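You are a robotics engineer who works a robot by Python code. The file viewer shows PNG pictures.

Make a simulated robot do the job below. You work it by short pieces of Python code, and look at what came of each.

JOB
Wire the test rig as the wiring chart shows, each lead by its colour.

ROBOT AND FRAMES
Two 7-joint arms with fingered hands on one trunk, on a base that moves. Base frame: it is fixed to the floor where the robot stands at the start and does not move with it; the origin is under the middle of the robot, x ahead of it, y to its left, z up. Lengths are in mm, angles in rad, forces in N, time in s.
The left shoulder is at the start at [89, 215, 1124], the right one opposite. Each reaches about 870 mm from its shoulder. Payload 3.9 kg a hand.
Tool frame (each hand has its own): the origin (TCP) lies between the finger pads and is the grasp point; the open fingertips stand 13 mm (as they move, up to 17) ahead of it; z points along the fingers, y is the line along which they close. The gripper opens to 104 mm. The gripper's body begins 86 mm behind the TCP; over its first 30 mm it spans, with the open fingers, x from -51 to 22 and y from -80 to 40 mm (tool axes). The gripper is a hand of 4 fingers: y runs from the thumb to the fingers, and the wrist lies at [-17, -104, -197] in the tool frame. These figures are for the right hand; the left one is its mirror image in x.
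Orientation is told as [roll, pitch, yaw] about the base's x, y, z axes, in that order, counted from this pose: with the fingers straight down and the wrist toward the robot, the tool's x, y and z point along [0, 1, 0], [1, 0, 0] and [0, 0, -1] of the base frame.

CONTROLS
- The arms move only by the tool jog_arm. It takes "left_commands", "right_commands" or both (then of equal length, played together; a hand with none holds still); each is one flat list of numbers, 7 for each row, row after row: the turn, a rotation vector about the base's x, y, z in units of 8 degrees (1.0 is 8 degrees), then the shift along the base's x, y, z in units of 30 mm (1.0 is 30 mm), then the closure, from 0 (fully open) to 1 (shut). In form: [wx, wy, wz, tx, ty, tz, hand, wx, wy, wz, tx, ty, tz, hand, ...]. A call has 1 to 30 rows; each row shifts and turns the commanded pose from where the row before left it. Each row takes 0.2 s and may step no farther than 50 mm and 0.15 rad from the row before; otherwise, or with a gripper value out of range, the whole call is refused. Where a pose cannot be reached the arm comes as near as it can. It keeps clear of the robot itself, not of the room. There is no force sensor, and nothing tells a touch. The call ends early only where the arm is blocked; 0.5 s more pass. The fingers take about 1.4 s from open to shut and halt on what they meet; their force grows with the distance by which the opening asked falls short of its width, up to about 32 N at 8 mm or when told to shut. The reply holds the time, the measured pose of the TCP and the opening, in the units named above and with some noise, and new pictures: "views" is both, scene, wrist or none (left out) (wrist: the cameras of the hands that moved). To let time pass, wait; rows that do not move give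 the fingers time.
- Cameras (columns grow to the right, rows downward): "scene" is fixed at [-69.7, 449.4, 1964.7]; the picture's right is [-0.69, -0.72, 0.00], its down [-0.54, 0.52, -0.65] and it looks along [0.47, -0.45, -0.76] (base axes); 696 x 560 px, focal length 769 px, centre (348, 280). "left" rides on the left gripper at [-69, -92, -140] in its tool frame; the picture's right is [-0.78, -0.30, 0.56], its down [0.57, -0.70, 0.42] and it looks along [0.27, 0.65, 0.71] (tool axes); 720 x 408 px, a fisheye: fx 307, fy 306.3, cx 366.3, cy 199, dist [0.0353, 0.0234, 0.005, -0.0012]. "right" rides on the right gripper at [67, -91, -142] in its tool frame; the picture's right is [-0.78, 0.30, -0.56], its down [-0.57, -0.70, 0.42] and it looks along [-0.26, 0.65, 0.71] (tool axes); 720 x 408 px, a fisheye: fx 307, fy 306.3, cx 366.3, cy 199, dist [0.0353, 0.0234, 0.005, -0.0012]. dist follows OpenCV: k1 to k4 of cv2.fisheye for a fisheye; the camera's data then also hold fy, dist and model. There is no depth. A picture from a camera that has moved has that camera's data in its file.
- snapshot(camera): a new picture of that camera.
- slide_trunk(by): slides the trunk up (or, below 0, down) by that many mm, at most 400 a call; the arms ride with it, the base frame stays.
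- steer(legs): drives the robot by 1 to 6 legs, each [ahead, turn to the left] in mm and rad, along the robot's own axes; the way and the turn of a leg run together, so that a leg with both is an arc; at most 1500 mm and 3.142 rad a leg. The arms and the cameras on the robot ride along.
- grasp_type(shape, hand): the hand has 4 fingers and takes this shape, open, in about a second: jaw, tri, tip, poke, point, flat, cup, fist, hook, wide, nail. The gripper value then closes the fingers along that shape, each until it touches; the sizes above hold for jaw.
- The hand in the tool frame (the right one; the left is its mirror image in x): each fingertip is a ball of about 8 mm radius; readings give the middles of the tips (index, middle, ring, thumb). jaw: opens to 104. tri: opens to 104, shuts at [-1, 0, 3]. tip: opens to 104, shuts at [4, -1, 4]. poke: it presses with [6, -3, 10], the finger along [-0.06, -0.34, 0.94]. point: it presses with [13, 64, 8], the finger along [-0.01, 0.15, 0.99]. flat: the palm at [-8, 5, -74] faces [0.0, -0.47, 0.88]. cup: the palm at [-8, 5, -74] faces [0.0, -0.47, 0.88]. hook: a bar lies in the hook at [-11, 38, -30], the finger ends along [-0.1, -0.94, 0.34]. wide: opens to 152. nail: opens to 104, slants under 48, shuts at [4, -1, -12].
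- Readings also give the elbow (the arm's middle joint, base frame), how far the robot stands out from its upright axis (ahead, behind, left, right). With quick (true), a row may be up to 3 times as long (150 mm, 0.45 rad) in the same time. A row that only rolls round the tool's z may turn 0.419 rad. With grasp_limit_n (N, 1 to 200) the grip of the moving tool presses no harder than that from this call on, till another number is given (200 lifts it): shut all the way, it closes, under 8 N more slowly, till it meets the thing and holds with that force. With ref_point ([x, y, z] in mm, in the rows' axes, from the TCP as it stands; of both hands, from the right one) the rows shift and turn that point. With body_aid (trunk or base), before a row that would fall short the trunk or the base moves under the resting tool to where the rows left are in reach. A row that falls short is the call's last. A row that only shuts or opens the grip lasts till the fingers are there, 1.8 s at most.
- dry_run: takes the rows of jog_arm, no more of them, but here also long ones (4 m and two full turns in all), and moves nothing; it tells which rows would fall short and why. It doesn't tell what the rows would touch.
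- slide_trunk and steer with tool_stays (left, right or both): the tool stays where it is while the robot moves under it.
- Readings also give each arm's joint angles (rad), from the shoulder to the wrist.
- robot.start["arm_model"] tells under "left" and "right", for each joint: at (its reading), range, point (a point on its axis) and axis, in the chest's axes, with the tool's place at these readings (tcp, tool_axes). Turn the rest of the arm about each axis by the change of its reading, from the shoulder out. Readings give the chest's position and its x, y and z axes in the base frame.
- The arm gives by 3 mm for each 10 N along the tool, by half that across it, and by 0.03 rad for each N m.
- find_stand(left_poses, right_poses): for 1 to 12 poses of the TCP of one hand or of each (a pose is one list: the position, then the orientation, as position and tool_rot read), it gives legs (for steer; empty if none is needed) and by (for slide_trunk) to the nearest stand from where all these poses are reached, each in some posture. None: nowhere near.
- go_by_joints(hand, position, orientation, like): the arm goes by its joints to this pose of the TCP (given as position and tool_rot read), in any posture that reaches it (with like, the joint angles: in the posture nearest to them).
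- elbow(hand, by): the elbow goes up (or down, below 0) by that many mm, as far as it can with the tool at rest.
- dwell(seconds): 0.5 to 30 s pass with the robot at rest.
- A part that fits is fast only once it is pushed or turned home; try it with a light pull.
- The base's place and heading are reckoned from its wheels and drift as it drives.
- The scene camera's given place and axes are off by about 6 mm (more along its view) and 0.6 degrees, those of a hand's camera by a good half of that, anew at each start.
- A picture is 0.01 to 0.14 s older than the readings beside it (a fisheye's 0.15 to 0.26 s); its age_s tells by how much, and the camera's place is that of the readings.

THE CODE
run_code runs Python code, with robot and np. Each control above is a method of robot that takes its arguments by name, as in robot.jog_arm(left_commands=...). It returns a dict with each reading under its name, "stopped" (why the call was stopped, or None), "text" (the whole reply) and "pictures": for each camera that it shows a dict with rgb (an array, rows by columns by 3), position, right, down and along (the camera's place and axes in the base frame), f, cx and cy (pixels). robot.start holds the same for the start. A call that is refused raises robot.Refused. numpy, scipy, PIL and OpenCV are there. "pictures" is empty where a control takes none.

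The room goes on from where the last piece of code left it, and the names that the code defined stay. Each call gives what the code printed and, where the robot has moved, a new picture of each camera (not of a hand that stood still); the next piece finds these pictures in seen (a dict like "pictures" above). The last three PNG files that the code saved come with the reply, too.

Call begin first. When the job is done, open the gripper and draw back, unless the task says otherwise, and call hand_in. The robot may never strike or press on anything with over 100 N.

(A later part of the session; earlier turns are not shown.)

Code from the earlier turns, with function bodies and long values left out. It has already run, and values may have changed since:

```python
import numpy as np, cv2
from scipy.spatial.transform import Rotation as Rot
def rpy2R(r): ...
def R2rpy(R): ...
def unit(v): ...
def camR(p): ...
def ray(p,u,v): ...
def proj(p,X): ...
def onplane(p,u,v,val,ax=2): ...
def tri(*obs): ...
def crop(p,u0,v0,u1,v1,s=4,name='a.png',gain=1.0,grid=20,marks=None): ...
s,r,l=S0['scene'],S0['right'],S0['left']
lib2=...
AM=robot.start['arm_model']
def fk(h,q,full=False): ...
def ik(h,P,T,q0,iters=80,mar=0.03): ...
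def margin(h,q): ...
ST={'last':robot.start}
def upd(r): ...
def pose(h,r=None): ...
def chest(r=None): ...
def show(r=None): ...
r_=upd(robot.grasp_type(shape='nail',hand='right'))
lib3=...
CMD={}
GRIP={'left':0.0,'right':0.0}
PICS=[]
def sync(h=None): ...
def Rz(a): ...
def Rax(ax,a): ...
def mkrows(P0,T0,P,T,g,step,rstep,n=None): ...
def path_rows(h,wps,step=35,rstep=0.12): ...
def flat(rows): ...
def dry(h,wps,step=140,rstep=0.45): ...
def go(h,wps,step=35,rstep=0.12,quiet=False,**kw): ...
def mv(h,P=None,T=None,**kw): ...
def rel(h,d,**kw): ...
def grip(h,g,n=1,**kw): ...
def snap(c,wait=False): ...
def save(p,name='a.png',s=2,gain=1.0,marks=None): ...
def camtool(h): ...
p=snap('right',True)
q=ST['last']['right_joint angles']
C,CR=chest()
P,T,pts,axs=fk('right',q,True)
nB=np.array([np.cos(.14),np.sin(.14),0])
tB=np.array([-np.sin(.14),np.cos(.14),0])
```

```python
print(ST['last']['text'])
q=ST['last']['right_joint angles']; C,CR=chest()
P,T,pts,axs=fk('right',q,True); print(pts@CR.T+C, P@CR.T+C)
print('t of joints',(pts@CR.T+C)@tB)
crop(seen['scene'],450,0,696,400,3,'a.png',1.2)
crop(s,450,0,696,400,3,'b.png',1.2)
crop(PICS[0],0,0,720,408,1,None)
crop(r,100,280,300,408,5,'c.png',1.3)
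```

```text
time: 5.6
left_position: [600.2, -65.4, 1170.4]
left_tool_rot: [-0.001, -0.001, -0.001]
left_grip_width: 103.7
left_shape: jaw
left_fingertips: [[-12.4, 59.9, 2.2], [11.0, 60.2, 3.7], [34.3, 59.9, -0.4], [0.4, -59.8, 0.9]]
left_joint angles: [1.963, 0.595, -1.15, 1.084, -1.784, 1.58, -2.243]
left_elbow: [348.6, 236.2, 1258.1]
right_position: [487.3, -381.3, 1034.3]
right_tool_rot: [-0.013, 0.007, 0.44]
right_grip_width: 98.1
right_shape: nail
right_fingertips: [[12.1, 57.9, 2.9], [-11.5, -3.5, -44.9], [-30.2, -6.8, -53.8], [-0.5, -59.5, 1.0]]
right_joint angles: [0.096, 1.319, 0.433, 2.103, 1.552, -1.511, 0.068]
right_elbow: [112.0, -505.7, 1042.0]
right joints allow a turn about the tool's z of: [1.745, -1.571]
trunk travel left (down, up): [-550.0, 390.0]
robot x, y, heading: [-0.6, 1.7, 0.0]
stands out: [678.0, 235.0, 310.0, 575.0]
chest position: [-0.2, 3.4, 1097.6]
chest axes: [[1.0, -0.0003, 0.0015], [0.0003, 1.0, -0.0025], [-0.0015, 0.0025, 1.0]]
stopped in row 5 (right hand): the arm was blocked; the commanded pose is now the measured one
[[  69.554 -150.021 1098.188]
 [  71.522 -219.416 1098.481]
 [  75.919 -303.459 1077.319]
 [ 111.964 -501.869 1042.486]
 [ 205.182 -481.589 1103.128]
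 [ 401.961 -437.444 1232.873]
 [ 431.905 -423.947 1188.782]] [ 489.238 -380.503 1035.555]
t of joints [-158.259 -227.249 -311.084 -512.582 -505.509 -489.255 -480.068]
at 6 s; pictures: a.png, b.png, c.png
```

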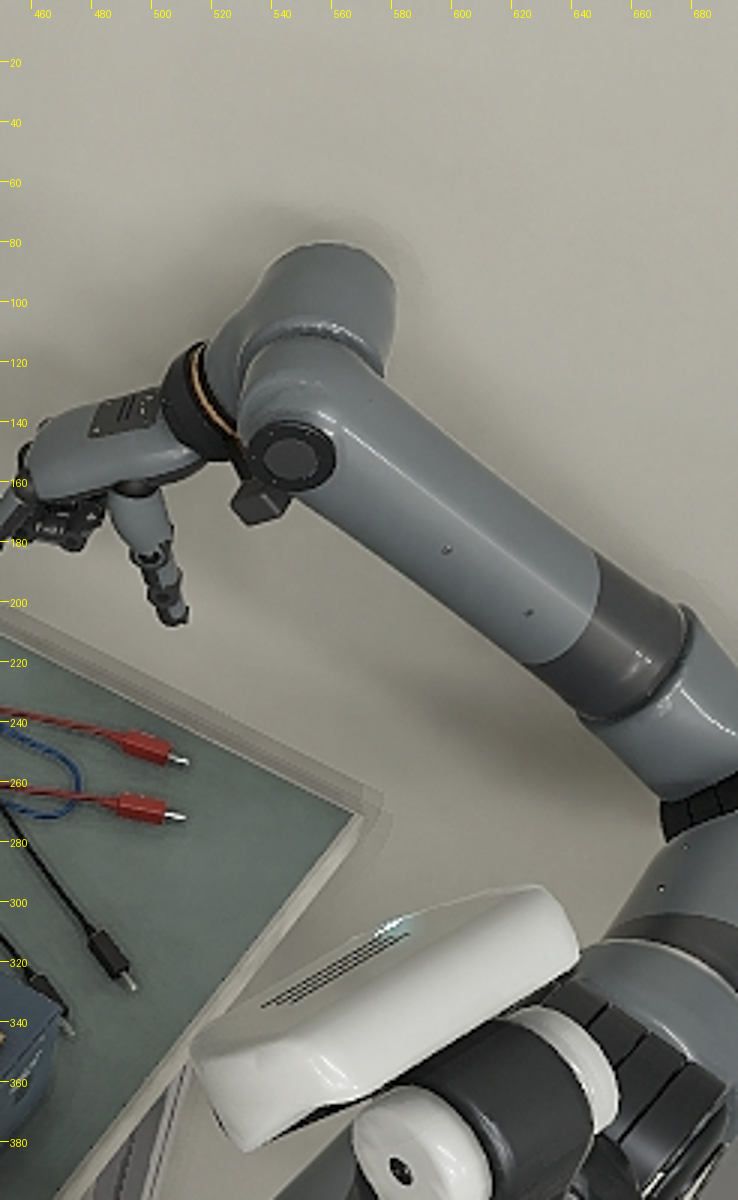

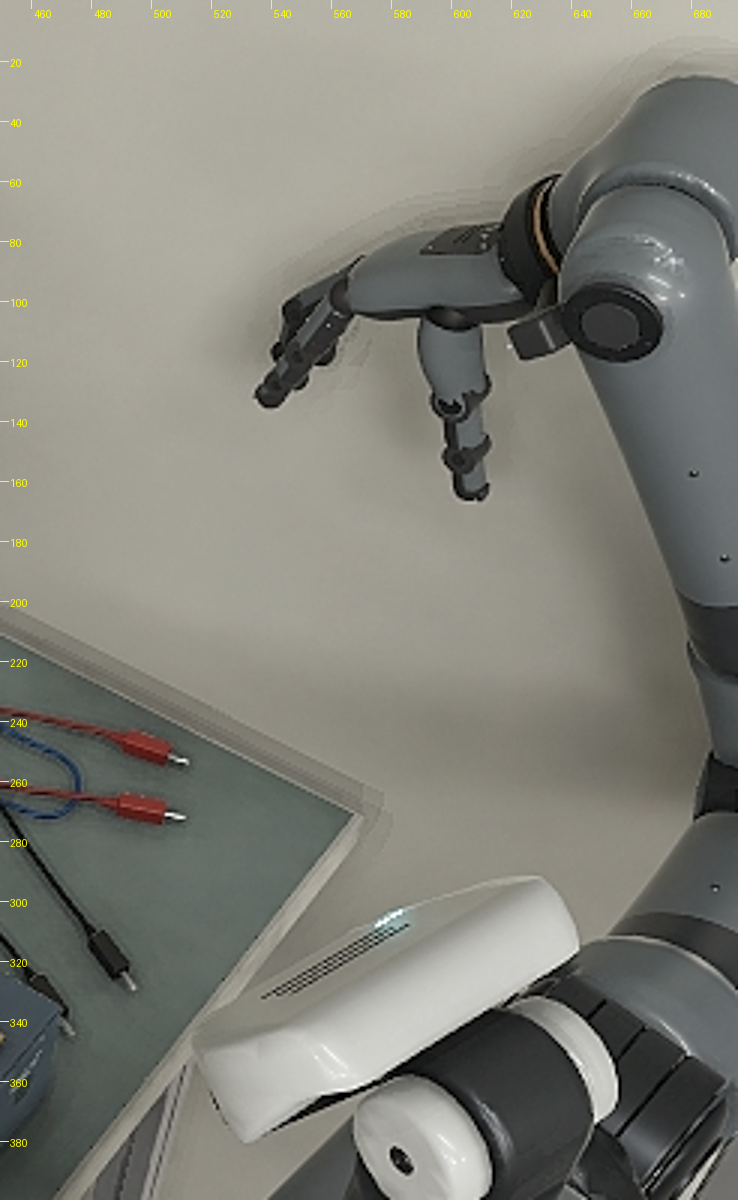

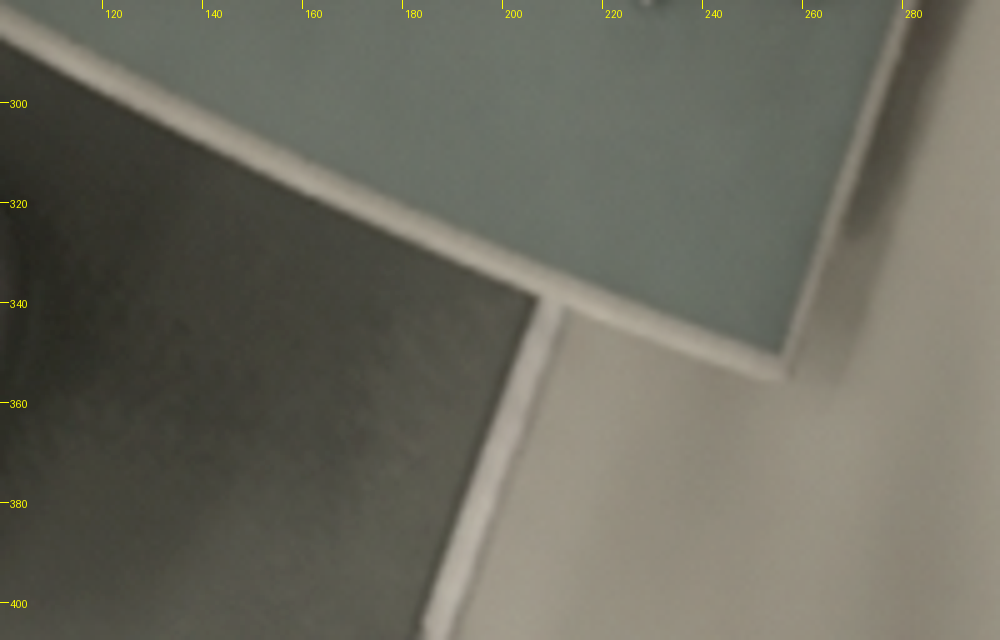

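```python
def selfmotion(h,q,dirn,n=40,ds=0.04):
    P,T=fk(h,q); out=[]; q=np.array(q,float); prev=None; rg=np.array(AM[h]['range'])
    for i in range(n):
        p,R,pts,axs=fk(h,q,True); J=np.vstack([np.cross(axs,p-pts).T/300,axs.T]); v=np.linalg.svd(J)[2][-1]
        if prev is None:
            dz=(fk(h,q+1e-3*v,True)[2][3]-pts[3])[2]; v=v*np.sign(dz)*dirn
        elif v@prev<0: v=-v
        prev=v; q2=q+ds*v
        if margin(h,q2)<0.03: break
        q,e=ik(h,P,T,q2); out.append(q.copy())
    return out
for qq in selfmotion('right',q,-1)[::3]:
    pts=fk('right',qq,True)[2]@CR.T+C; print(qq,pts[3],(pts@tB)[3:6])
```

```text
[ 0.114  1.296  0.429  2.104  1.536 -1.533  0.068] [ 115.536 -500.159 1036.694] [-511.388 -504.613 -489.181]
[ 0.165  1.226  0.42   2.107  1.488 -1.6    0.064] [ 126.709 -493.955 1019.57 ] [-506.804 -501.259 -489.19 ]
[ 0.212  1.155  0.416  2.109  1.438 -1.667  0.058] [ 138.619 -486.17  1003.22 ] [-500.757 -496.84  -489.254]
[ 0.258  1.084  0.416  2.111  1.387 -1.735  0.048] [ 151.264 -476.843  987.95 ] [-493.285 -491.297 -489.101]
[ 0.301  1.012  0.419  2.112  1.335 -1.802  0.035] [ 164.265 -466.109  973.921] [-484.471 -484.828 -489.164]
[ 0.343  0.942  0.425  2.112  1.28  -1.868  0.018] [ 177.612 -454.073  961.345] [-474.415 -477.42  -489.17 ]
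[ 0.384  0.872  0.433  2.112  1.224 -1.932 -0.003] [ 191.121 -440.896  950.357] [-463.251 -469.19  -489.174]
at 6 s; pictures: none, as the robot has not moved
```

```python
r_=upd(robot.elbow(hand='right',by=-70)); print(r_['text']); sync()
```

```text
STOPPED: stopped (right hand): the arm was blocked; the commanded pose is now the measured one
time: 6.3
left_position: [602.0, -66.6, 1171.0]
left_tool_rot: [-0.001, -0.001, -0.001]
left_grip_width: 103.7
left_shape: jaw
left_fingertips: [[-12.4, 59.9, 2.2], [11.0, 60.2, 3.7], [34.3, 59.9, -0.4], [0.4, -59.8, 0.9]]
left_joint angles: [1.965, 0.595, -1.148, 1.082, -1.784, 1.581, -2.244]
left_elbow: [348.6, 236.2, 1258.1]
right_position: [487.7, -381.2, 1034.0]
right_tool_rot: [-0.013, 0.007, 0.44]
right_grip_width: 98.1
right_shape: nail
right_fingertips: [[12.1, 57.9, 2.9], [-11.5, -3.5, -44.9], [-30.2, -6.8, -53.8], [-0.5, -59.5, 1.0]]
right_joint angles: [0.101, 1.314, 0.433, 2.103, 1.55, -1.517, 0.068]
right_elbow: [112.8, -504.0, 1038.6]
right hand out of reach, approached as far as the arm can: row 1
trunk travel left (down, up): [-550.0, 390.0]
robot x, y, heading: [-0.6, 1.7, 0.0]
stands out: [679.0, 235.0, 310.0, 575.0]
chest position: [0.1, 3.3, 1097.4]
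chest axes: [[1.0, 0.0002, 0.0013], [-0.0002, 1.0, -0.0024], [-0.0013, 0.0024, 1.0]]
stopped (right hand): the arm was blocked; the commanded pose is now the measured one
at 6 s; pictures: scene
```

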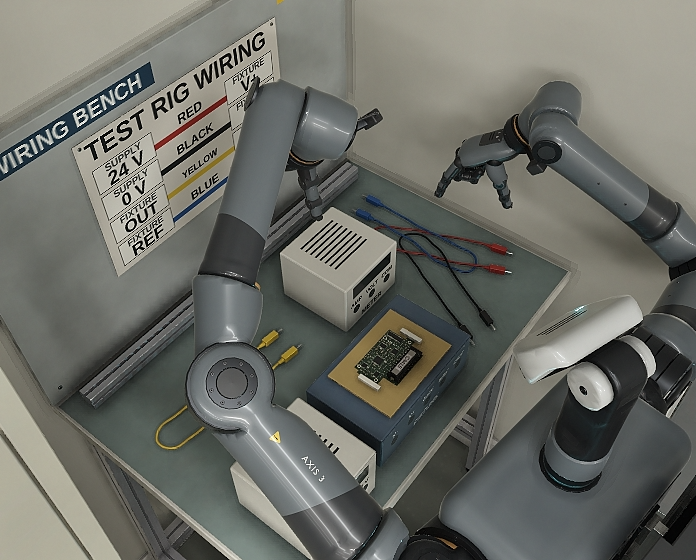

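```python
r_=upd(robot.steer(legs=[[-90,0.14]])); print(r_['text']); sync()
```

```text
time: 8.1
left_position: [517.7, 8.7, 1168.0]
left_tool_rot: [0.002, 0.003, 0.137]
left_grip_width: 103.7
left_shape: jaw
left_fingertips: [[-12.4, 59.9, 2.2], [11.0, 60.2, 3.7], [34.3, 59.9, -0.4], [0.4, -59.8, 0.9]]
left_joint angles: [1.963, 0.597, -1.15, 1.086, -1.784, 1.58, -2.243]
left_elbow: [219.7, 271.9, 1255.8]
right_position: [449.3, -318.8, 1032.8]
right_tool_rot: [-0.008, 0.006, 0.58]
right_grip_width: 98.1
right_shape: nail
right_fingertips: [[12.1, 57.9, 2.9], [-11.5, -3.5, -44.9], [-30.2, -6.8, -53.8], [-0.5, -59.5, 1.0]]
right_joint angles: [0.101, 1.312, 0.433, 2.101, 1.55, -1.517, 0.066]
right_elbow: [91.4, -493.5, 1038.9]
trunk travel left (down, up): [-550.0, 390.0]
robot x, y, heading: [-90.4, -4.8, 0.139]
stands out: [681.0, 236.0, 307.0, 578.0]
chest position: [-88.8, -7.2, 1097.1]
chest axes: [[0.9905, 0.1375, -0.0012], [-0.1375, 0.9905, 0.0007], [0.0013, -0.0005, 1.0]]
at 8 s; pictures: scene, right, left
```

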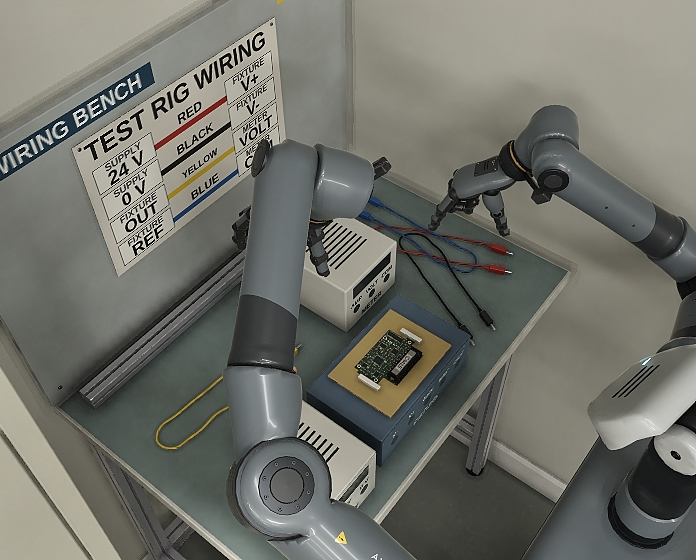

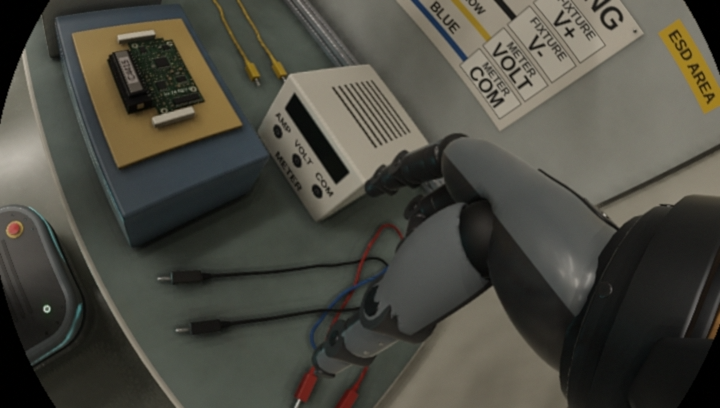

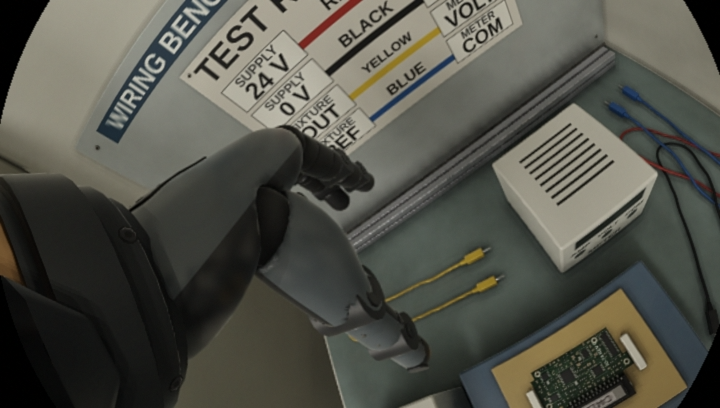

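```python
r_=upd(robot.elbow(hand='right',by=-70)); sync(); show()
lib4=r'''
def Bf(X): X=np.array(X,float); return np.stack([X@nB,X@tB,X[...,2]],-1)
def Wf(n,t,z): return n*nB+t*tB+np.array([0,0,z])
def armpts(h,q,r=None):
    C,CR=chest(r); P,T,pts,axs=fk(h,q,True); return pts@CR.T+C,P@CR.T+C,CR@T
def ikw(h,P,T,q0=None,r=None,**kw):
    C,CR=chest(r); q0=ST['last'][h+'_joint angles'] if q0 is None else q0
    return ik(h,CR.T@(np.array(P)-C),CR.T@T,q0,**kw)
def iksols(h,P,T,n=40,r=None,seed=0):
    rg=np.array(AM[h]['range']); rs=np.random.RandomState(seed); out=[]
    for i in range(n):
        q,e=ikw(h,P,T,rg[:,0]+(rg[:,1]-rg[:,0])*(0.15+0.7*rs.rand(7)),r,mar=0.1)
        if e<3e-3: out.append(q)
    return out
'''
open('lib4.py','w').write(lib4); exec(lib4)
print(Bf(armpts('right',ST['last']['right_joint angles'])[0]))
print(Bf(armpts('left',ST['last']['left_joint angles'])[0]))
d=dry('right',[(Wf(400,-250,1100),rpy2R([0,0,0.58]))]); print(d.keys())
```

```text
left [516.5, 10.7, 1167.3] [0.0, 0.001, 0.139] w 103.7 jaw q [1.965, 0.597, -1.15, 1.084, -1.784, 1.58, -2.243] elb [219.0, 274.3, 1255.6]
right [448.6, -318.6, 1032.8] [-0.01, 0.004, 0.582] w 98.1 nail q [0.309, 1.002, 0.422, 2.11, 1.328, -1.812, 0.031] elb [140.1, -446.5, 967.6]
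t 9.1 base [-90.3, -4.8, 0.14] chest [-90.5, -6.4, 1095.8]
[[ -20.867 -147.188 1095.843]
 [ -14.682 -216.332 1096.791]
 [   5.398 -288.557 1053.073]
 [  75.668 -461.319  968.829]
 [ 154.477 -451.493 1049.273]
 [ 311.515 -435.942 1229.837]
 [ 341.456 -422.268 1185.798]]
[[ -20.542  159.923 1095.873]
 [  -1.466  220.999 1122.98 ]
 [  75.153  235.81  1160.883]
 [ 256.575  241.192 1255.265]
 [ 332.248  173.848 1305.636]
 [ 407.748  -45.802 1364.999]
 [ 440.843  -45.781 1321.094]]
dry: every row is in reach
right fingertips at the last pose, as now bent (base frame): [[471.0, -151.0, 1098.0], [433.0, -203.0, 1147.0], [440.0, -221.0, 1155.0], [379.0, -225.0, 1100.0]]
dict_keys(['stopped', 'text', 'every row is in reach', 'right fingertips at the last pose, as now bent (base frame)', 'pictures'])
at 9 s; pictures: scene
```

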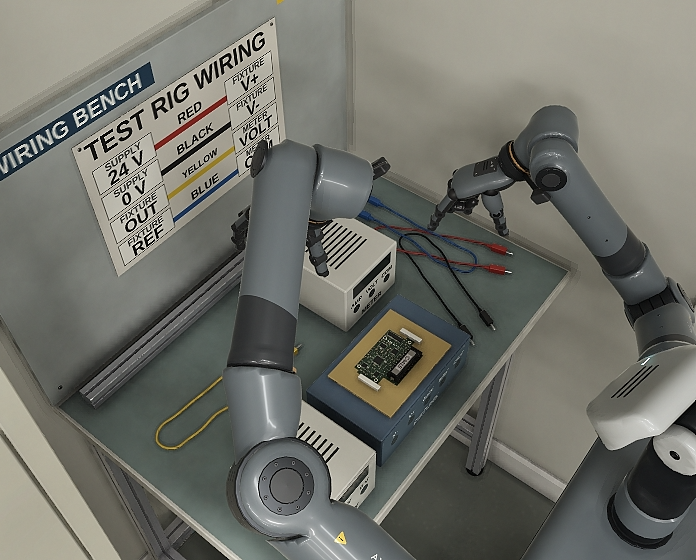

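```python
def simpath(h,wps,q0=None,verbose=True):
    q=np.array(ST['last'][h+'_joint angles'] if q0 is None else q0); P0,T0=CMD[h]; mt=1e9; worst=0; out=[]
    for P,T in wps:
        P=P0 if P is None else np.array(P,float); T=T0 if T is None else T
        w=Rot.from_matrix(T@T0.T).as_rotvec(); n=int(max(2,np.linalg.norm(P-P0)/30,np.linalg.norm(w)/0.1))
        for i in range(1,n+1):
            q,e=ikw(h,P0+(P-P0)*i/n,Rot.from_rotvec(w*i/n).as_matrix()@T0,q); worst=max(worst,e)
            b=Bf(armpts(h,q)[0]); mt=min(mt,b[:,1].min())
        P0,T0=P,T
        if verbose: print('sim q',q,'e %.3f'%worst,'elbow',b[3],'wrist',b[5],'min t %.0f'%mt)
    return q,worst,mt
w=[(Wf(400,150,1200),rpy2R([0,0,1.0])),(Wf(250,330,1200),rpy2R([0,0,1.9]))]
simpath('left',w); dry('left',w)
```

```text
sim q [ 2.245  1.167 -1.492  1.61  -1.542  1.977 -1.537] e 0.001 elbow [ 158.313  372.478 1313.809] wrist [ 319.135   81.834 1396.524] min t -29
sim q [ 2.937  1.348 -2.536  1.823 -1.232  1.977 -0.968] e 0.293 elbow [  40.338  404.166 1350.127] wrist [ 312.636  196.237 1352.622] min t -29
dry: left hand would fall short: row 4 (row 4: joint 1, 6 at its end (1 is at the shoulder); short by 90.0 mm and 0.332 rad; the last pose is in reach with the trunk moved by 50.0 mm; with body_aid the robot looks for a place from which the rows are in reach)
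left fingertips at the last pose, as now bent (base frame): [[193.0, 419.0, 1199.0], [171.0, 413.0, 1198.0], [148.0, 405.0, 1202.0], [220.0, 303.0, 1201.0]]
at 9 s; pictures: scene
```

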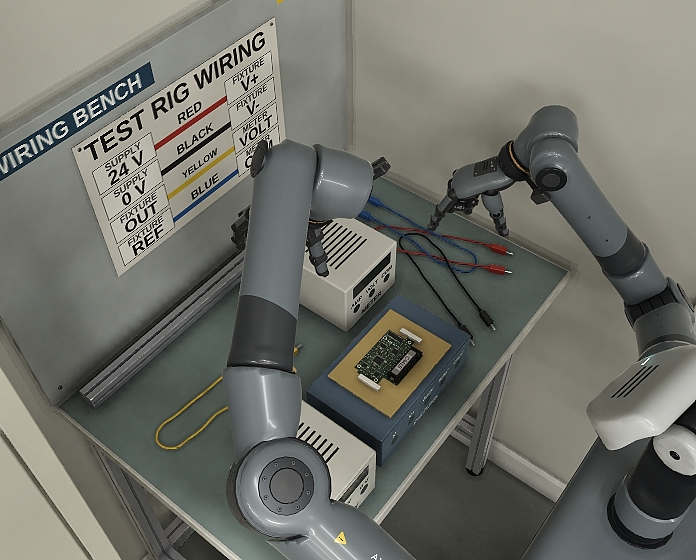

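```python
r_=upd(robot.slide_trunk(by=150)); sync(); show()
w=[(Wf(420,150,1200),rpy2R([0,0,0.8])),(Wf(300,380,1150),rpy2R([0,0,1.7]))]
simpath('left',w); d=dry('left',w)
if 'every row' in d['text']:
    go('left',w); show()
```

```text
left [516.1, 8.8, 1318.2] [0.0, 0.001, 0.139] w 103.7 jaw q [1.962, 0.593, -1.145, 1.082, -1.789, 1.581, -2.243] elb [217.9, 271.9, 1405.3]
right [447.1, -319.6, 1183.0] [-0.01, 0.006, 0.582] w 98.1 nail q [0.312, 0.993, 0.422, 2.11, 1.321, -1.82, 0.03] elb [139.3, -443.8, 1118.1]
t 11.5 base [-90.3, -4.8, 0.139] chest [-90.8, -6.8, 1245.2]
sim q [ 1.733  1.221 -1.22   1.907 -1.807  1.805 -1.507] e 0.000 elbow [ 192.676  413.143 1371.179] wrist [ 327.188   99.236 1396.557] min t -28
sim q [ 1.557  1.896 -1.305  2.184 -1.733  1.955 -1.067] e 0.000 elbow [  21.549  497.622 1357.442] wrist [ 282.07   275.742 1346.557] min t -28
dry: every row is in reach
left fingertips at the last pose, as now bent (base frame): [[248.0, 478.0, 1148.0], [225.0, 476.0, 1147.0], [201.0, 473.0, 1151.0], [251.0, 359.0, 1150.0]]
left at [ 243.6  417.  1150.4] err [-0.438 -1.145  0.4  ] rerr [-0.002 -0.     0.001] w 103.7 q [1.508, 1.899, -1.255, 2.187, -1.728, 1.955, -1.065]
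left [243.6, 417.0, 1150.4] [0.0, 0.002, 1.701] w 103.7 jaw q [1.508, 1.899, -1.255, 2.187, -1.728, 1.955, -1.065] elb [-47.5, 494.0, 1357.4]
right [447.0, -319.6, 1183.5] [-0.01, 0.006, 0.582] w 98.1 nail q [0.314, 0.995, 0.422, 2.11, 1.323, -1.82, 0.031] elb [139.3, -443.8, 1118.1]
t 15.2 base [-90.3, -4.8, 0.14] chest [-90.9, -6.9, 1245.3]
at 15 s; pictures: scene, right, left
```

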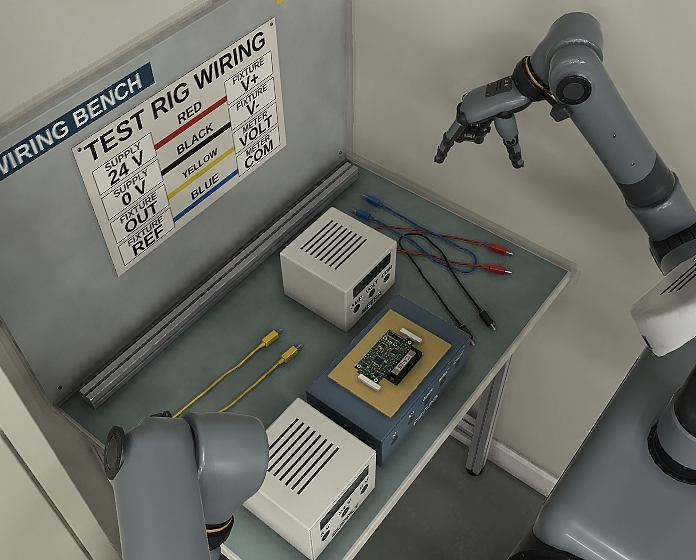

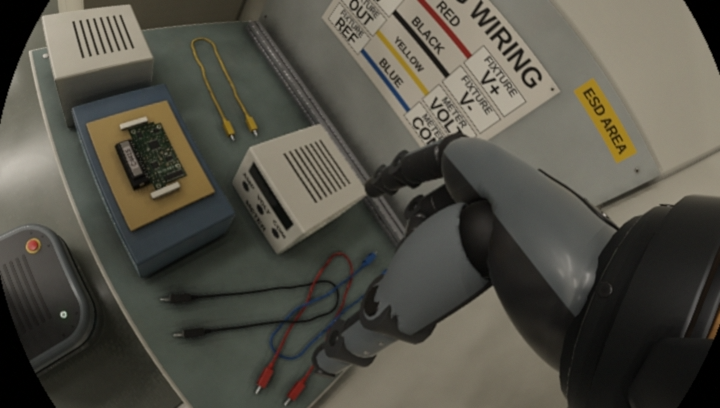

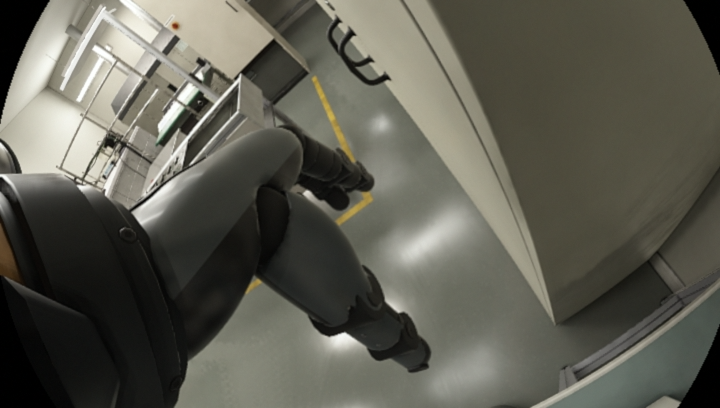

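```python
p=snap('left')
for uv in [(555,323),(650,262),(480,215),(400,100),(370,198),(250,290),(200,400),(312,75)]:
    print(uv,Bf(onplane(p,*uv,0)))
w=[(Wf(100,450,1000),rpy2R([0,0,2.6]))]
simpath('left',w); d=dry('left',w)
```

```text
(555, 323) [390.188 377.101   0.   ]
(650, 262) [822.435 354.574   0.   ]
(480, 215) [374.239 955.842   0.   ]
(400, 100) [ 407.744 2006.587    0.   ]
(370, 198) [ -81.763 1447.924    0.   ]
(250, 290) [-1208.321  1426.172     0.   ]
(200, 400) [-2030.614   811.849     0.   ]
(312, 75) [-108.13  3315.168    0.   ]
sim q [ 1.191  2.362 -1.663  2.413 -1.719  1.657 -0.379] e 0.000 elbow [-104.839  470.853 1373.88 ] wrist [ 170.528  371.144 1196.544] min t 159
dry: every row is in reach
left fingertips at the last pose, as now bent (base frame): [[-9.0, 500.0, 998.0], [-21.0, 481.0, 997.0], [-34.0, 461.0, 1001.0], [87.0, 429.0, 1000.0]]
at 15 s; pictures: scene
```

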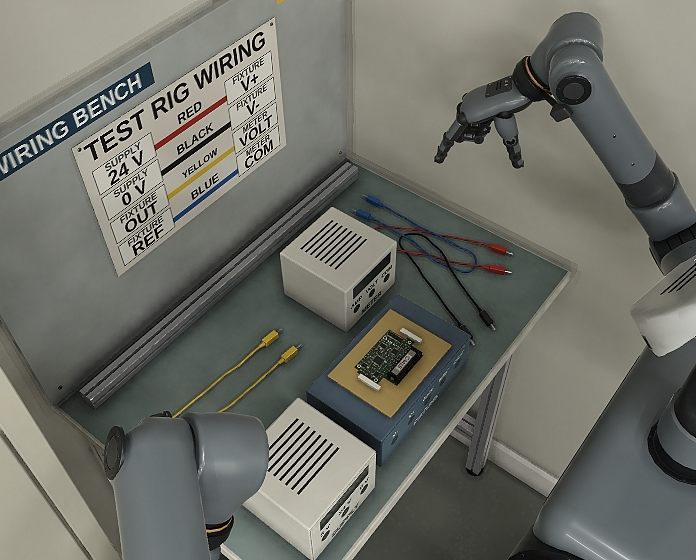

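```python
w=[(Wf(190,380,1100),None),(Wf(100,450,1000),rpy2R([0,0,2.6]))]
simpath('left',w); d=dry('left',w)
if 'every row' in d['text']: go('left',w)
```

```text
sim q [ 0.568  2.536 -0.545  2.483 -1.414  1.412 -1.034] e 0.054 elbow [ -77.541  409.05  1465.567] wrist [ 191.742  278.86  1298.954] min t 159
sim q [ 0.321  2.481 -0.94   2.396 -1.433  1.297 -0.38 ] e 0.054 elbow [ -43.5    425.663 1458.129] wrist [ 170.534  371.144 1196.541] min t 159
dry: left hand would fall short: row 1, 2 (row 1: joint 2, 4 at its end (1 is at the shoulder); short by 12.0 mm and 0.0 rad; another posture of the arm reaches the last pose; with body_aid the robot looks for a place from which the rows are in reach)
left fingertips at the last pose, as now bent (base frame): [[-9.0, 500.0, 998.0], [-21.0, 481.0, 997.0], [-34.0, 461.0, 1001.0], [87.0, 429.0, 1000.0]]
at 15 s; pictures: scene
```

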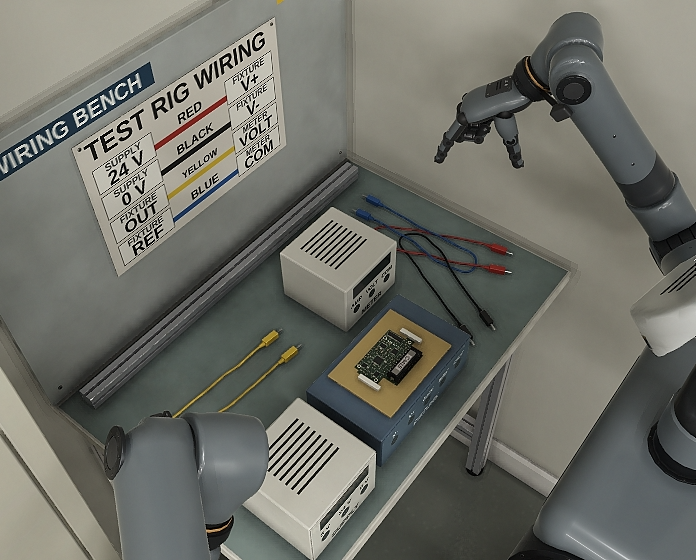

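```python
w=[(Wf(240,400,1100),None),(Wf(170,520,1020),rpy2R([0,0,2.0])),(Wf(60,560,1000),rpy2R([0,0,2.9]))]
simpath('left',w); d=dry('left',w)
if 'every row' in d['text']: go('left',w)
```

```text
sim q [ 1.425  2.15  -1.332  2.407 -1.772  1.782 -1.054] e 0.000 elbow [ -50.668  492.636 1360.531] wrist [ 222.065  295.736 1296.538] min t 159
sim q [ 1.239  2.406 -1.604  2.303 -1.938  1.471 -1.035] e 0.000 elbow [-116.62   465.673 1373.646] wrist [ 183.681  415.09  1216.544] min t 159
sim q [ 1.199  2.481 -1.798  2.085 -1.68   1.596 -0.562] e 0.000 elbow [-136.185  454.054 1376.142] wrist [ 150.686  505.511 1196.549] min t 159
dry: every row is in reach
left fingertips at the last pose, as now bent (base frame): [[-74.0, 589.0, 998.0], [-80.0, 567.0, 997.0], [-86.0, 543.0, 1001.0], [39.0, 548.0, 1000.0]]
left at [ -20.   564.2 1000.8] err [-1.269  1.306  0.8  ] rerr [ 0.001 -0.006  0.003] w 103.7 q [1.265, 2.492, -1.847, 2.082, -1.71, 1.616, -0.565]
at 19 s; pictures: scene, left
```

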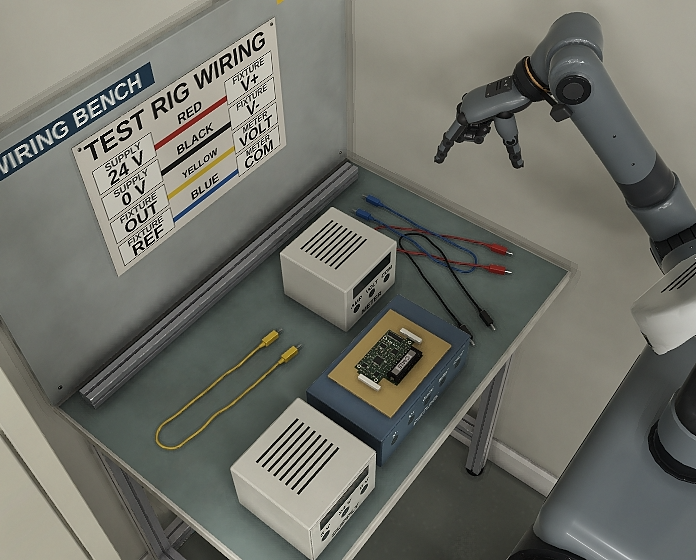

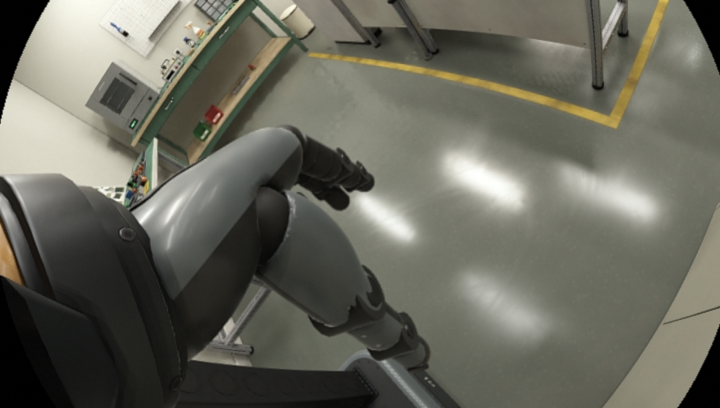

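```python
p=snap('left'); PS0=snap('scene')
for uv in [(250,352),(195,165),(305,52),(614,125),(598,88),(720,205),(610,400)]:
    print(uv,Bf(onplane(p,*uv,0)))
crop(p,80,120,400,408,4,'a.png',1.2)
crop(PS0,200,260,520,560,4,'b.png',1.3)
```

```text
(250, 352) [-928.762 -547.072    0.   ]
(195, 165) [-3721.232  -420.868     0.   ]
(305, 52) [-3018.12   1422.428     0.   ]
(614, 125) [ -87.122 1437.766    0.   ]
(598, 88) [-226.153 1603.847    0.   ]
(720, 205) [ 397.95  1301.952    0.   ]
(610, 400) [403.344 554.245   0.   ]
at 19 s; pictures: a.png, b.png
```

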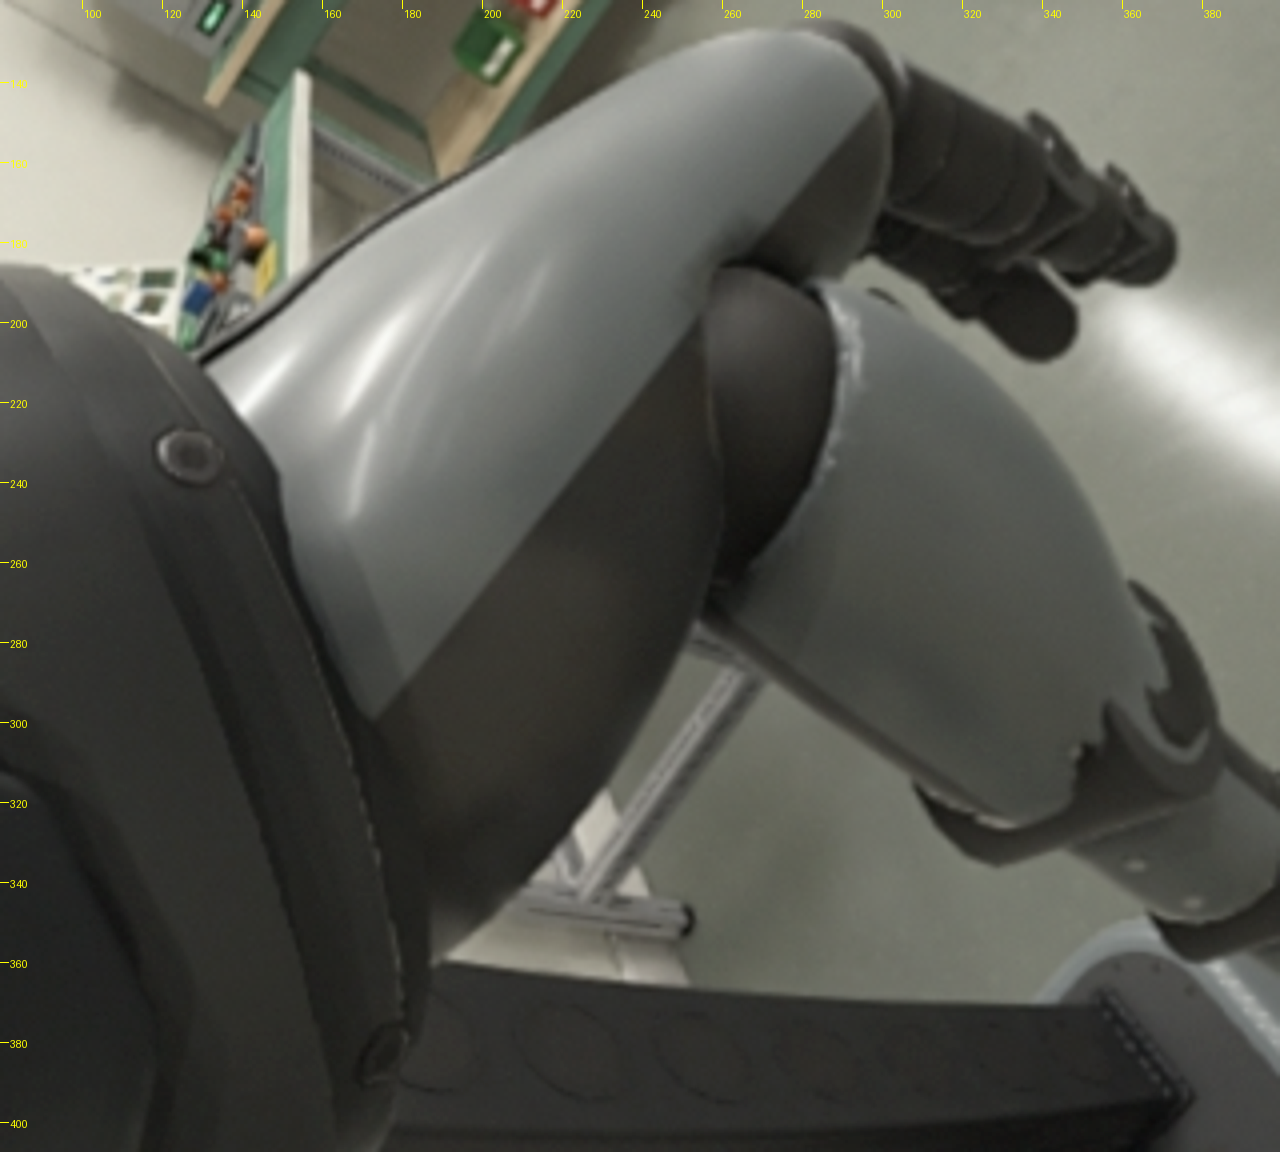

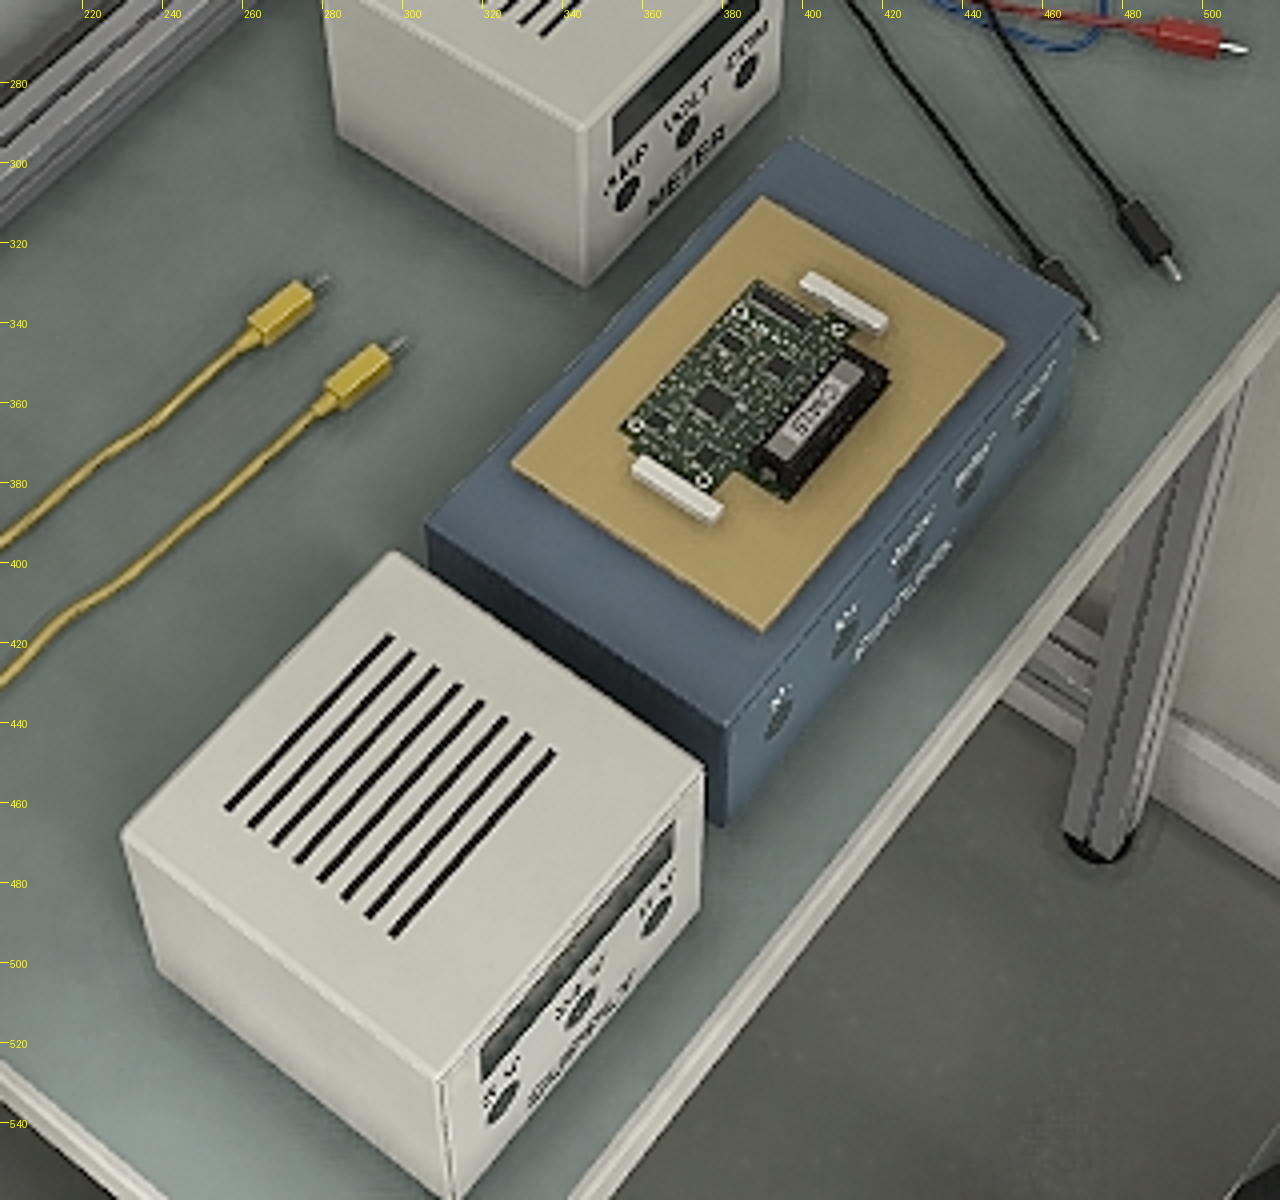

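```python
lib5=r'''
def Tg(h,ang,tilt=0.0,side=1):
    """tool orientation; plug points at bench angle ang (0 = into the sockets, +90deg = left); side=1: plug points to the index side; tilt: fingers lean toward the pin"""
    a=np.cos(ang)*nB+np.sin(ang)*tB; up=np.array([0,0,1.])
    z=-up*np.cos(tilt)+a*np.sin(tilt); f=a*np.cos(tilt)+up*np.sin(tilt)
    x=f*side*(1 if h=='right' else -1)
    return np.array([x,np.cross(z,x),z]).T
def fake(n,t,z,head=0):
    return {'chest position':Wf(n,t,z),'chest axes':Rz(0.14+head).T}
def best(h,P,T,r,n=12):
    sg=-1 if h=='right' else 1
    rs=np.random.RandomState(0); bst=None
    for i in range(n):
        q0=np.array([rs.uniform(0,2),rs.uniform(.4,1.8),-sg*rs.uniform(0,1.5),1.6,-sg*1.5,sg*1.4,rs.uniform(-2.5,2.5)])
        q,e=ikw(h,P,T,q0,r,mar=0.15,iters=60)
        if e<3e-3 and q[5]*sg>0:
            m=margin(h,q)
            if bst is None or m>bst[0]: bst=(m,q)
    return bst
'''
open('lib5.py','w').write(lib5); exec(lib5)
D=np.radians
poses={'fixV-':(Wf(275,-50,910),Tg('right',0,D(15))),'fixOUT':(Wf(275,-250,910),Tg('right',0,D(15))),'sup24':(Wf(260,85,915),Tg('right',0,D(15))),
'volt':(Wf(490,-270,915),Tg('right',0,D(15))),'black':(Wf(320,-350,872),Tg('right',D(145),D(15))),'redring':(Wf(380,-520,872),Tg('right',D(206),0,-1)),
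'blue':(Wf(665,-480,872),Tg('right',0,D(15))),'yelring':(Wf(590,-100,872),Tg('right',D(-90),0,-1))}
for st in [(-90,60,1245),(-150,60,1245),(-200,60,1245),(-150,60,1350),(-200,60,1350),(0,60,1245)]:
    print(st)
    for k,(P,T) in poses.items():
        b=best('right',P,T,fake(*st),6)
        if b is None: print('   ',k,None)
        else: print('   ',k,'%.2f'%b[0],b[1],Bf(armpts('right',b[1],fake(*st))[0][3]).round())
```

```text
(-90, 60, 1245)
    fixV- None
    fixOUT 0.17 [-0.376  0.203 -0.383  2.33  -0.655 -1.841  1.775] [-107. -207.  970.]
    sup24 None
    volt 0.21 [ 0.355 -0.187  0.155  1.581 -0.851 -1.587  1.496] [ 104. -105.  987.]
    black 0.55 [-0.158  0.966  0.163  1.75   1.643 -1.454 -0.874] [ -30. -404. 1083.]
    redring 0.71 [-0.154  0.973 -0.048  1.741  0.321 -1.302  1.356] [ -29. -402. 1080.]
    blue None
    yelring 1.00 [ 0.782  0.744 -1.027  1.497  0.521 -1.006  1.026] [ 197. -312. 1107.]
(-150, 60, 1245)
    fixV- None
    fixOUT None
    sup24 None
    volt 0.26 [ 0.718  0.838 -0.898  1.561  0.448 -1.743  2.37 ] [ 119. -338. 1112.]
    black 0.52 [ 0.088  0.936  0.041  1.546  1.598 -1.485 -0.884] [ -28. -395. 1078.]
    redring 0.75 [ 0.099  1.06  -0.281  1.552  0.413 -1.261  1.423] [ -28. -410. 1100.]
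    blue None
    yelring 1.00 [ 0.922  0.598 -1.046  1.164  0.626 -0.909  0.893] [ 172. -265. 1118.]
(-200, 60, 1245)
    fixV- 0.15 [ 1.588  0.696 -1.911  2.097  1.26  -1.663 -2.852] [ 168. -240. 1286.]
    fixOUT 0.17 [ 0.561  1.236 -1.087  2.245  0.559 -1.839  2.79 ] [  -5. -416. 1164.]
    sup24 0.16 [ 1.524  0.303 -1.707  1.788  1.365 -1.843 -2.808] [ 179. -135. 1239.]
    volt 0.44 [ 0.679  0.083  0.016  1.075 -0.554 -1.572  1.746] [  83. -162. 1039.]
    black 0.55 [ 0.305  0.946 -0.117  1.333  1.621 -1.462 -0.925] [ -26. -389. 1093.]
    redring 0.80 [ 0.343  1.084 -0.513  1.361  0.498 -1.205  1.454] [ -26. -405. 1118.]
    blue None
    yelring 0.70 [ 1.09   0.408 -1.105  0.73   0.806 -0.774  0.714] [ 152. -200. 1140.]
(-150, 60, 1350)
    fixV- 0.15 [ 1.079  0.624 -1.788  1.987  0.843 -1.833 -2.847] [ 185. -262. 1246.]
    fixOUT 0.24 [ 0.142  0.993 -0.958  2.086  0.132 -1.763  2.698] [ -26. -390. 1177.]
    sup24 None
    volt 0.48 [ 0.683  0.721 -1.035  1.316  0.382 -1.526  2.453] [ 118. -312. 1188.]
    black 0.62 [ 0.162  0.797 -0.073  1.266  1.502 -1.384 -1.099] [  -6. -366. 1155.]
    redring 0.94 [ 0.141  0.796 -0.284  1.247  0.185 -1.067  1.381] [ -13. -362. 1148.]
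    blue None
    yelring 0.70 [ 0.863  0.347 -1.018  0.738  0.525 -0.66   0.815] [ 166. -202. 1185.]
(-200, 60, 1350)
    fixV- 0.15 [-0.018 -0.251 -0.516  1.497 -0.911 -1.715  2.108] [-109.  -77. 1073.]
    fixOUT 0.15 [-0.112 -0.248 -0.036  1.728 -0.898 -1.384  1.667] [-130.  -91. 1068.]
    sup24 0.15 [ 1.296  0.172 -1.806  1.55   1.148 -1.761 -2.852] [ 160. -120. 1265.]
    volt 0.59 [ 0.821  0.585 -1.073  1.005  0.427 -1.418  2.376] [ 103. -269. 1197.]
    black 0.60 [ 0.387  0.739 -0.125  0.992  1.459 -1.407 -1.17 ] [   4. -345. 1165.]
    redring 0.98 [ 0.358  0.795 -0.451  1.013  0.263 -1.007  1.4  ] [  -6. -352. 1164.]
    blue None
    yelring None
(0, 60, 1245)
    fixV- None
    fixOUT None
    sup24 None
    volt 0.17 [ 0.036  0.144 -0.197  1.964 -0.557 -1.833  1.685] [ 110. -198.  959.]
    black 0.49 [-0.658  1.35   0.252  1.956  2.029 -1.079 -1.025] [  -4. -442. 1204.]
    redring 0.56 [-0.339  0.535  0.302  1.952  0.081 -1.36   0.988] [  -3. -316. 1008.]
    blue 0.75 [ 0.674  0.916 -0.798  1.064  0.476 -1.257  2.041] [ 254. -358. 1121.]
    yelring 0.71 [ 0.284  0.454 -0.534  1.807  0.142 -1.279  0.697] [ 181. -270.  997.]
at 19 s; pictures: none, as the robot has not moved
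```

```python
poses['yelring']=(Wf(590,-100,872),Tg('right',D(-90),0,-1))
poses['com']=(Wf(490,-315,915),Tg('right',0,D(15)))
for st in [(-100,200,1300),(-170,200,1300),(-100,260,1300),(-170,260,1300),(-170,260,1200),(0,200,1200)]:
    print(st)
    for k,(P,T) in poses.items():
        b=best('right',P,T,fake(*st),8)
        if b is None: print('   ',k,None)
        else: print('   ',k,'%.2f'%b[0],b[1],Bf(armpts('right',b[1],fake(*st))[0][3]).round())
```

```text
(-100, 200, 1300)
    fixV- 0.22 [-0.475 -0.185 -0.427  2.094 -0.986 -1.564  1.745] [-130.   47. 1035.]
    fixOUT 0.39 [-0.354 -0.002  0.129  2.118 -0.525 -1.413  1.429] [-106.  -24. 1019.]
    sup24 0.17 [-0.391 -0.172 -0.781  1.928 -1.069 -1.832  2.036] [-113.   51. 1030.]
    volt 0.57 [ 0.454  1.08  -0.811  1.578  0.447 -1.439  2.307] [  94. -258. 1177.]
    black 0.47 [ 0.217  1.057 -0.089  0.956  1.764 -1.535 -1.376] [  49. -270. 1167.]
    redring 1.10 [ 0.118  1.166 -0.419  1.132  0.626 -0.827  1.268] [  23. -283. 1180.]
    blue None
    yelring 1.21 [ 0.628  0.805 -0.858  1.286  0.639 -0.765  0.696] [ 153. -196. 1146.]
    com 0.65 [ 0.419  1.102 -0.751  1.5    0.458 -1.355  2.226] [  86. -263. 1179.]
(-170, 200, 1300)
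    fixV- 0.18 [-0.119  0.135 -0.467  1.955 -0.638 -1.823  1.947] [-110.  -49. 1011.]
    fixOUT 0.43 [-0.204  0.428 -0.069  1.967 -0.264 -1.574  1.772] [-133. -141. 1037.]
    sup24 0.16 [ 1.234  0.705 -1.784  2.129  0.989 -1.848 -2.817] [ 179. -131. 1246.]
    volt 0.65 [ 0.69   0.923 -0.93   1.234  0.493 -1.36   2.221] [  85. -218. 1176.]
    black None
    redring 0.70 [ 0.5    1.019 -0.64   0.732  0.696 -0.781  1.134] [  41. -247. 1174.]
    blue None
    yelring 0.74 [ 0.891  0.584 -0.94   0.774  0.863 -0.657  0.449] [ 148. -125. 1167.]
    com 0.73 [ 0.679  0.94  -0.893  1.141  0.505 -1.276  2.139] [  82. -222. 1179.]
(-100, 260, 1300)
    fixV- 0.27 [-0.456 -0.129 -0.271  2.144 -0.856 -1.516  1.651] [-128.   87. 1030.]
    fixOUT 0.46 [-0.324  0.138  0.247  2.051 -0.351 -1.389  1.405] [-101.   -8. 1021.]
    sup24 None
    volt 0.68 [ 0.412  1.106 -0.734  1.47   0.463 -1.327  2.198] [  84. -204. 1180.]
    black None
    redring 0.70 [ 0.342  1.088 -0.474  0.732  0.778 -0.706  0.962] [  73. -206. 1175.]
    blue None
    yelring 1.18 [ 0.601  0.842 -0.773  1.214  0.763 -0.722  0.508] [ 145. -147. 1150.]
    com 0.77 [ 0.403  1.113 -0.693  1.362  0.485 -1.239  2.11 ] [  82. -206. 1182.]
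(-170, 260, 1300)
    fixV- 0.37 [-0.184 -0.007 -0.234  1.967 -0.724 -1.641  1.72 ] [-126.   46. 1011.]
    fixOUT 0.52 [-0.215  0.547  0.017  1.899 -0.123 -1.487  1.752] [-135. -114. 1054.]
    sup24 0.17 [-0.159 -0.085 -0.566  1.887 -0.864 -1.835  1.949] [-120.   77. 1013.]
    volt 0.76 [ 0.679  0.942 -0.882  1.103  0.511 -1.246  2.11 ] [  82. -162. 1179.]
    black None
    redring None
    blue None
    yelring 0.56 [ 0.925  0.579 -0.862  0.596  1.036 -0.625  0.167] [ 155.  -62. 1176.]
    com 0.86 [ 0.695  0.935 -0.859  0.961  0.534 -1.151  2.012] [  86. -160. 1181.]
(-170, 260, 1200)
    fixV- 0.15 [-0.042 -0.251 -0.109  2.119 -0.934 -1.743  1.375] [-82. 112. 920.]
    fixOUT 0.36 [ 0.17  -0.045  0.488  2.003 -0.576 -1.578  1.033] [-24.  39. 919.]
    sup24 None
    volt 0.60 [ 0.706  0.263  0.411  1.084 -0.555 -1.409  1.346] [ 122.  -22. 1012.]
    black None
    redring 0.51 [ 0.695  1.1   -0.61   0.549  0.874 -0.854  0.812] [  69. -192. 1121.]
    blue None
    yelring 0.97 [ 0.904  0.808 -0.823  1.003  0.976 -0.846  0.353] [ 135. -120. 1103.]
    com 0.68 [ 0.75   0.342  0.466  0.963 -0.531 -1.33   1.305] [ 130.  -43. 1029.]
(0, 200, 1200)
    fixV- None
    fixOUT None
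    sup24 None
    volt 0.39 [ 0.04   1.398 -0.389  2.124  0.582 -1.607  2.351] [ 104. -305. 1141.]
    black 0.58 [-0.516  1.401  0.308  1.49   2.169 -1.427 -1.281] [  24. -308. 1165.]
    redring 0.81 [-0.316  0.914  0.41   1.617  0.472 -1.198  0.897] [  18. -258. 1037.]
    blue 0.31 [ 0.965  0.837 -0.9    0.349  0.73  -0.922  1.599] [ 311. -182. 1119.]
    yelring 0.64 [ 0.197  0.407 -0.089  1.866  0.297 -1.365  0.255] [ 159. -132.  945.]
    com 0.46 [-0.018  1.525 -0.368  2.056  0.662 -1.448  2.338] [  95. -311. 1176.]
at 19 s; pictures: none, as the robot has not moved
```

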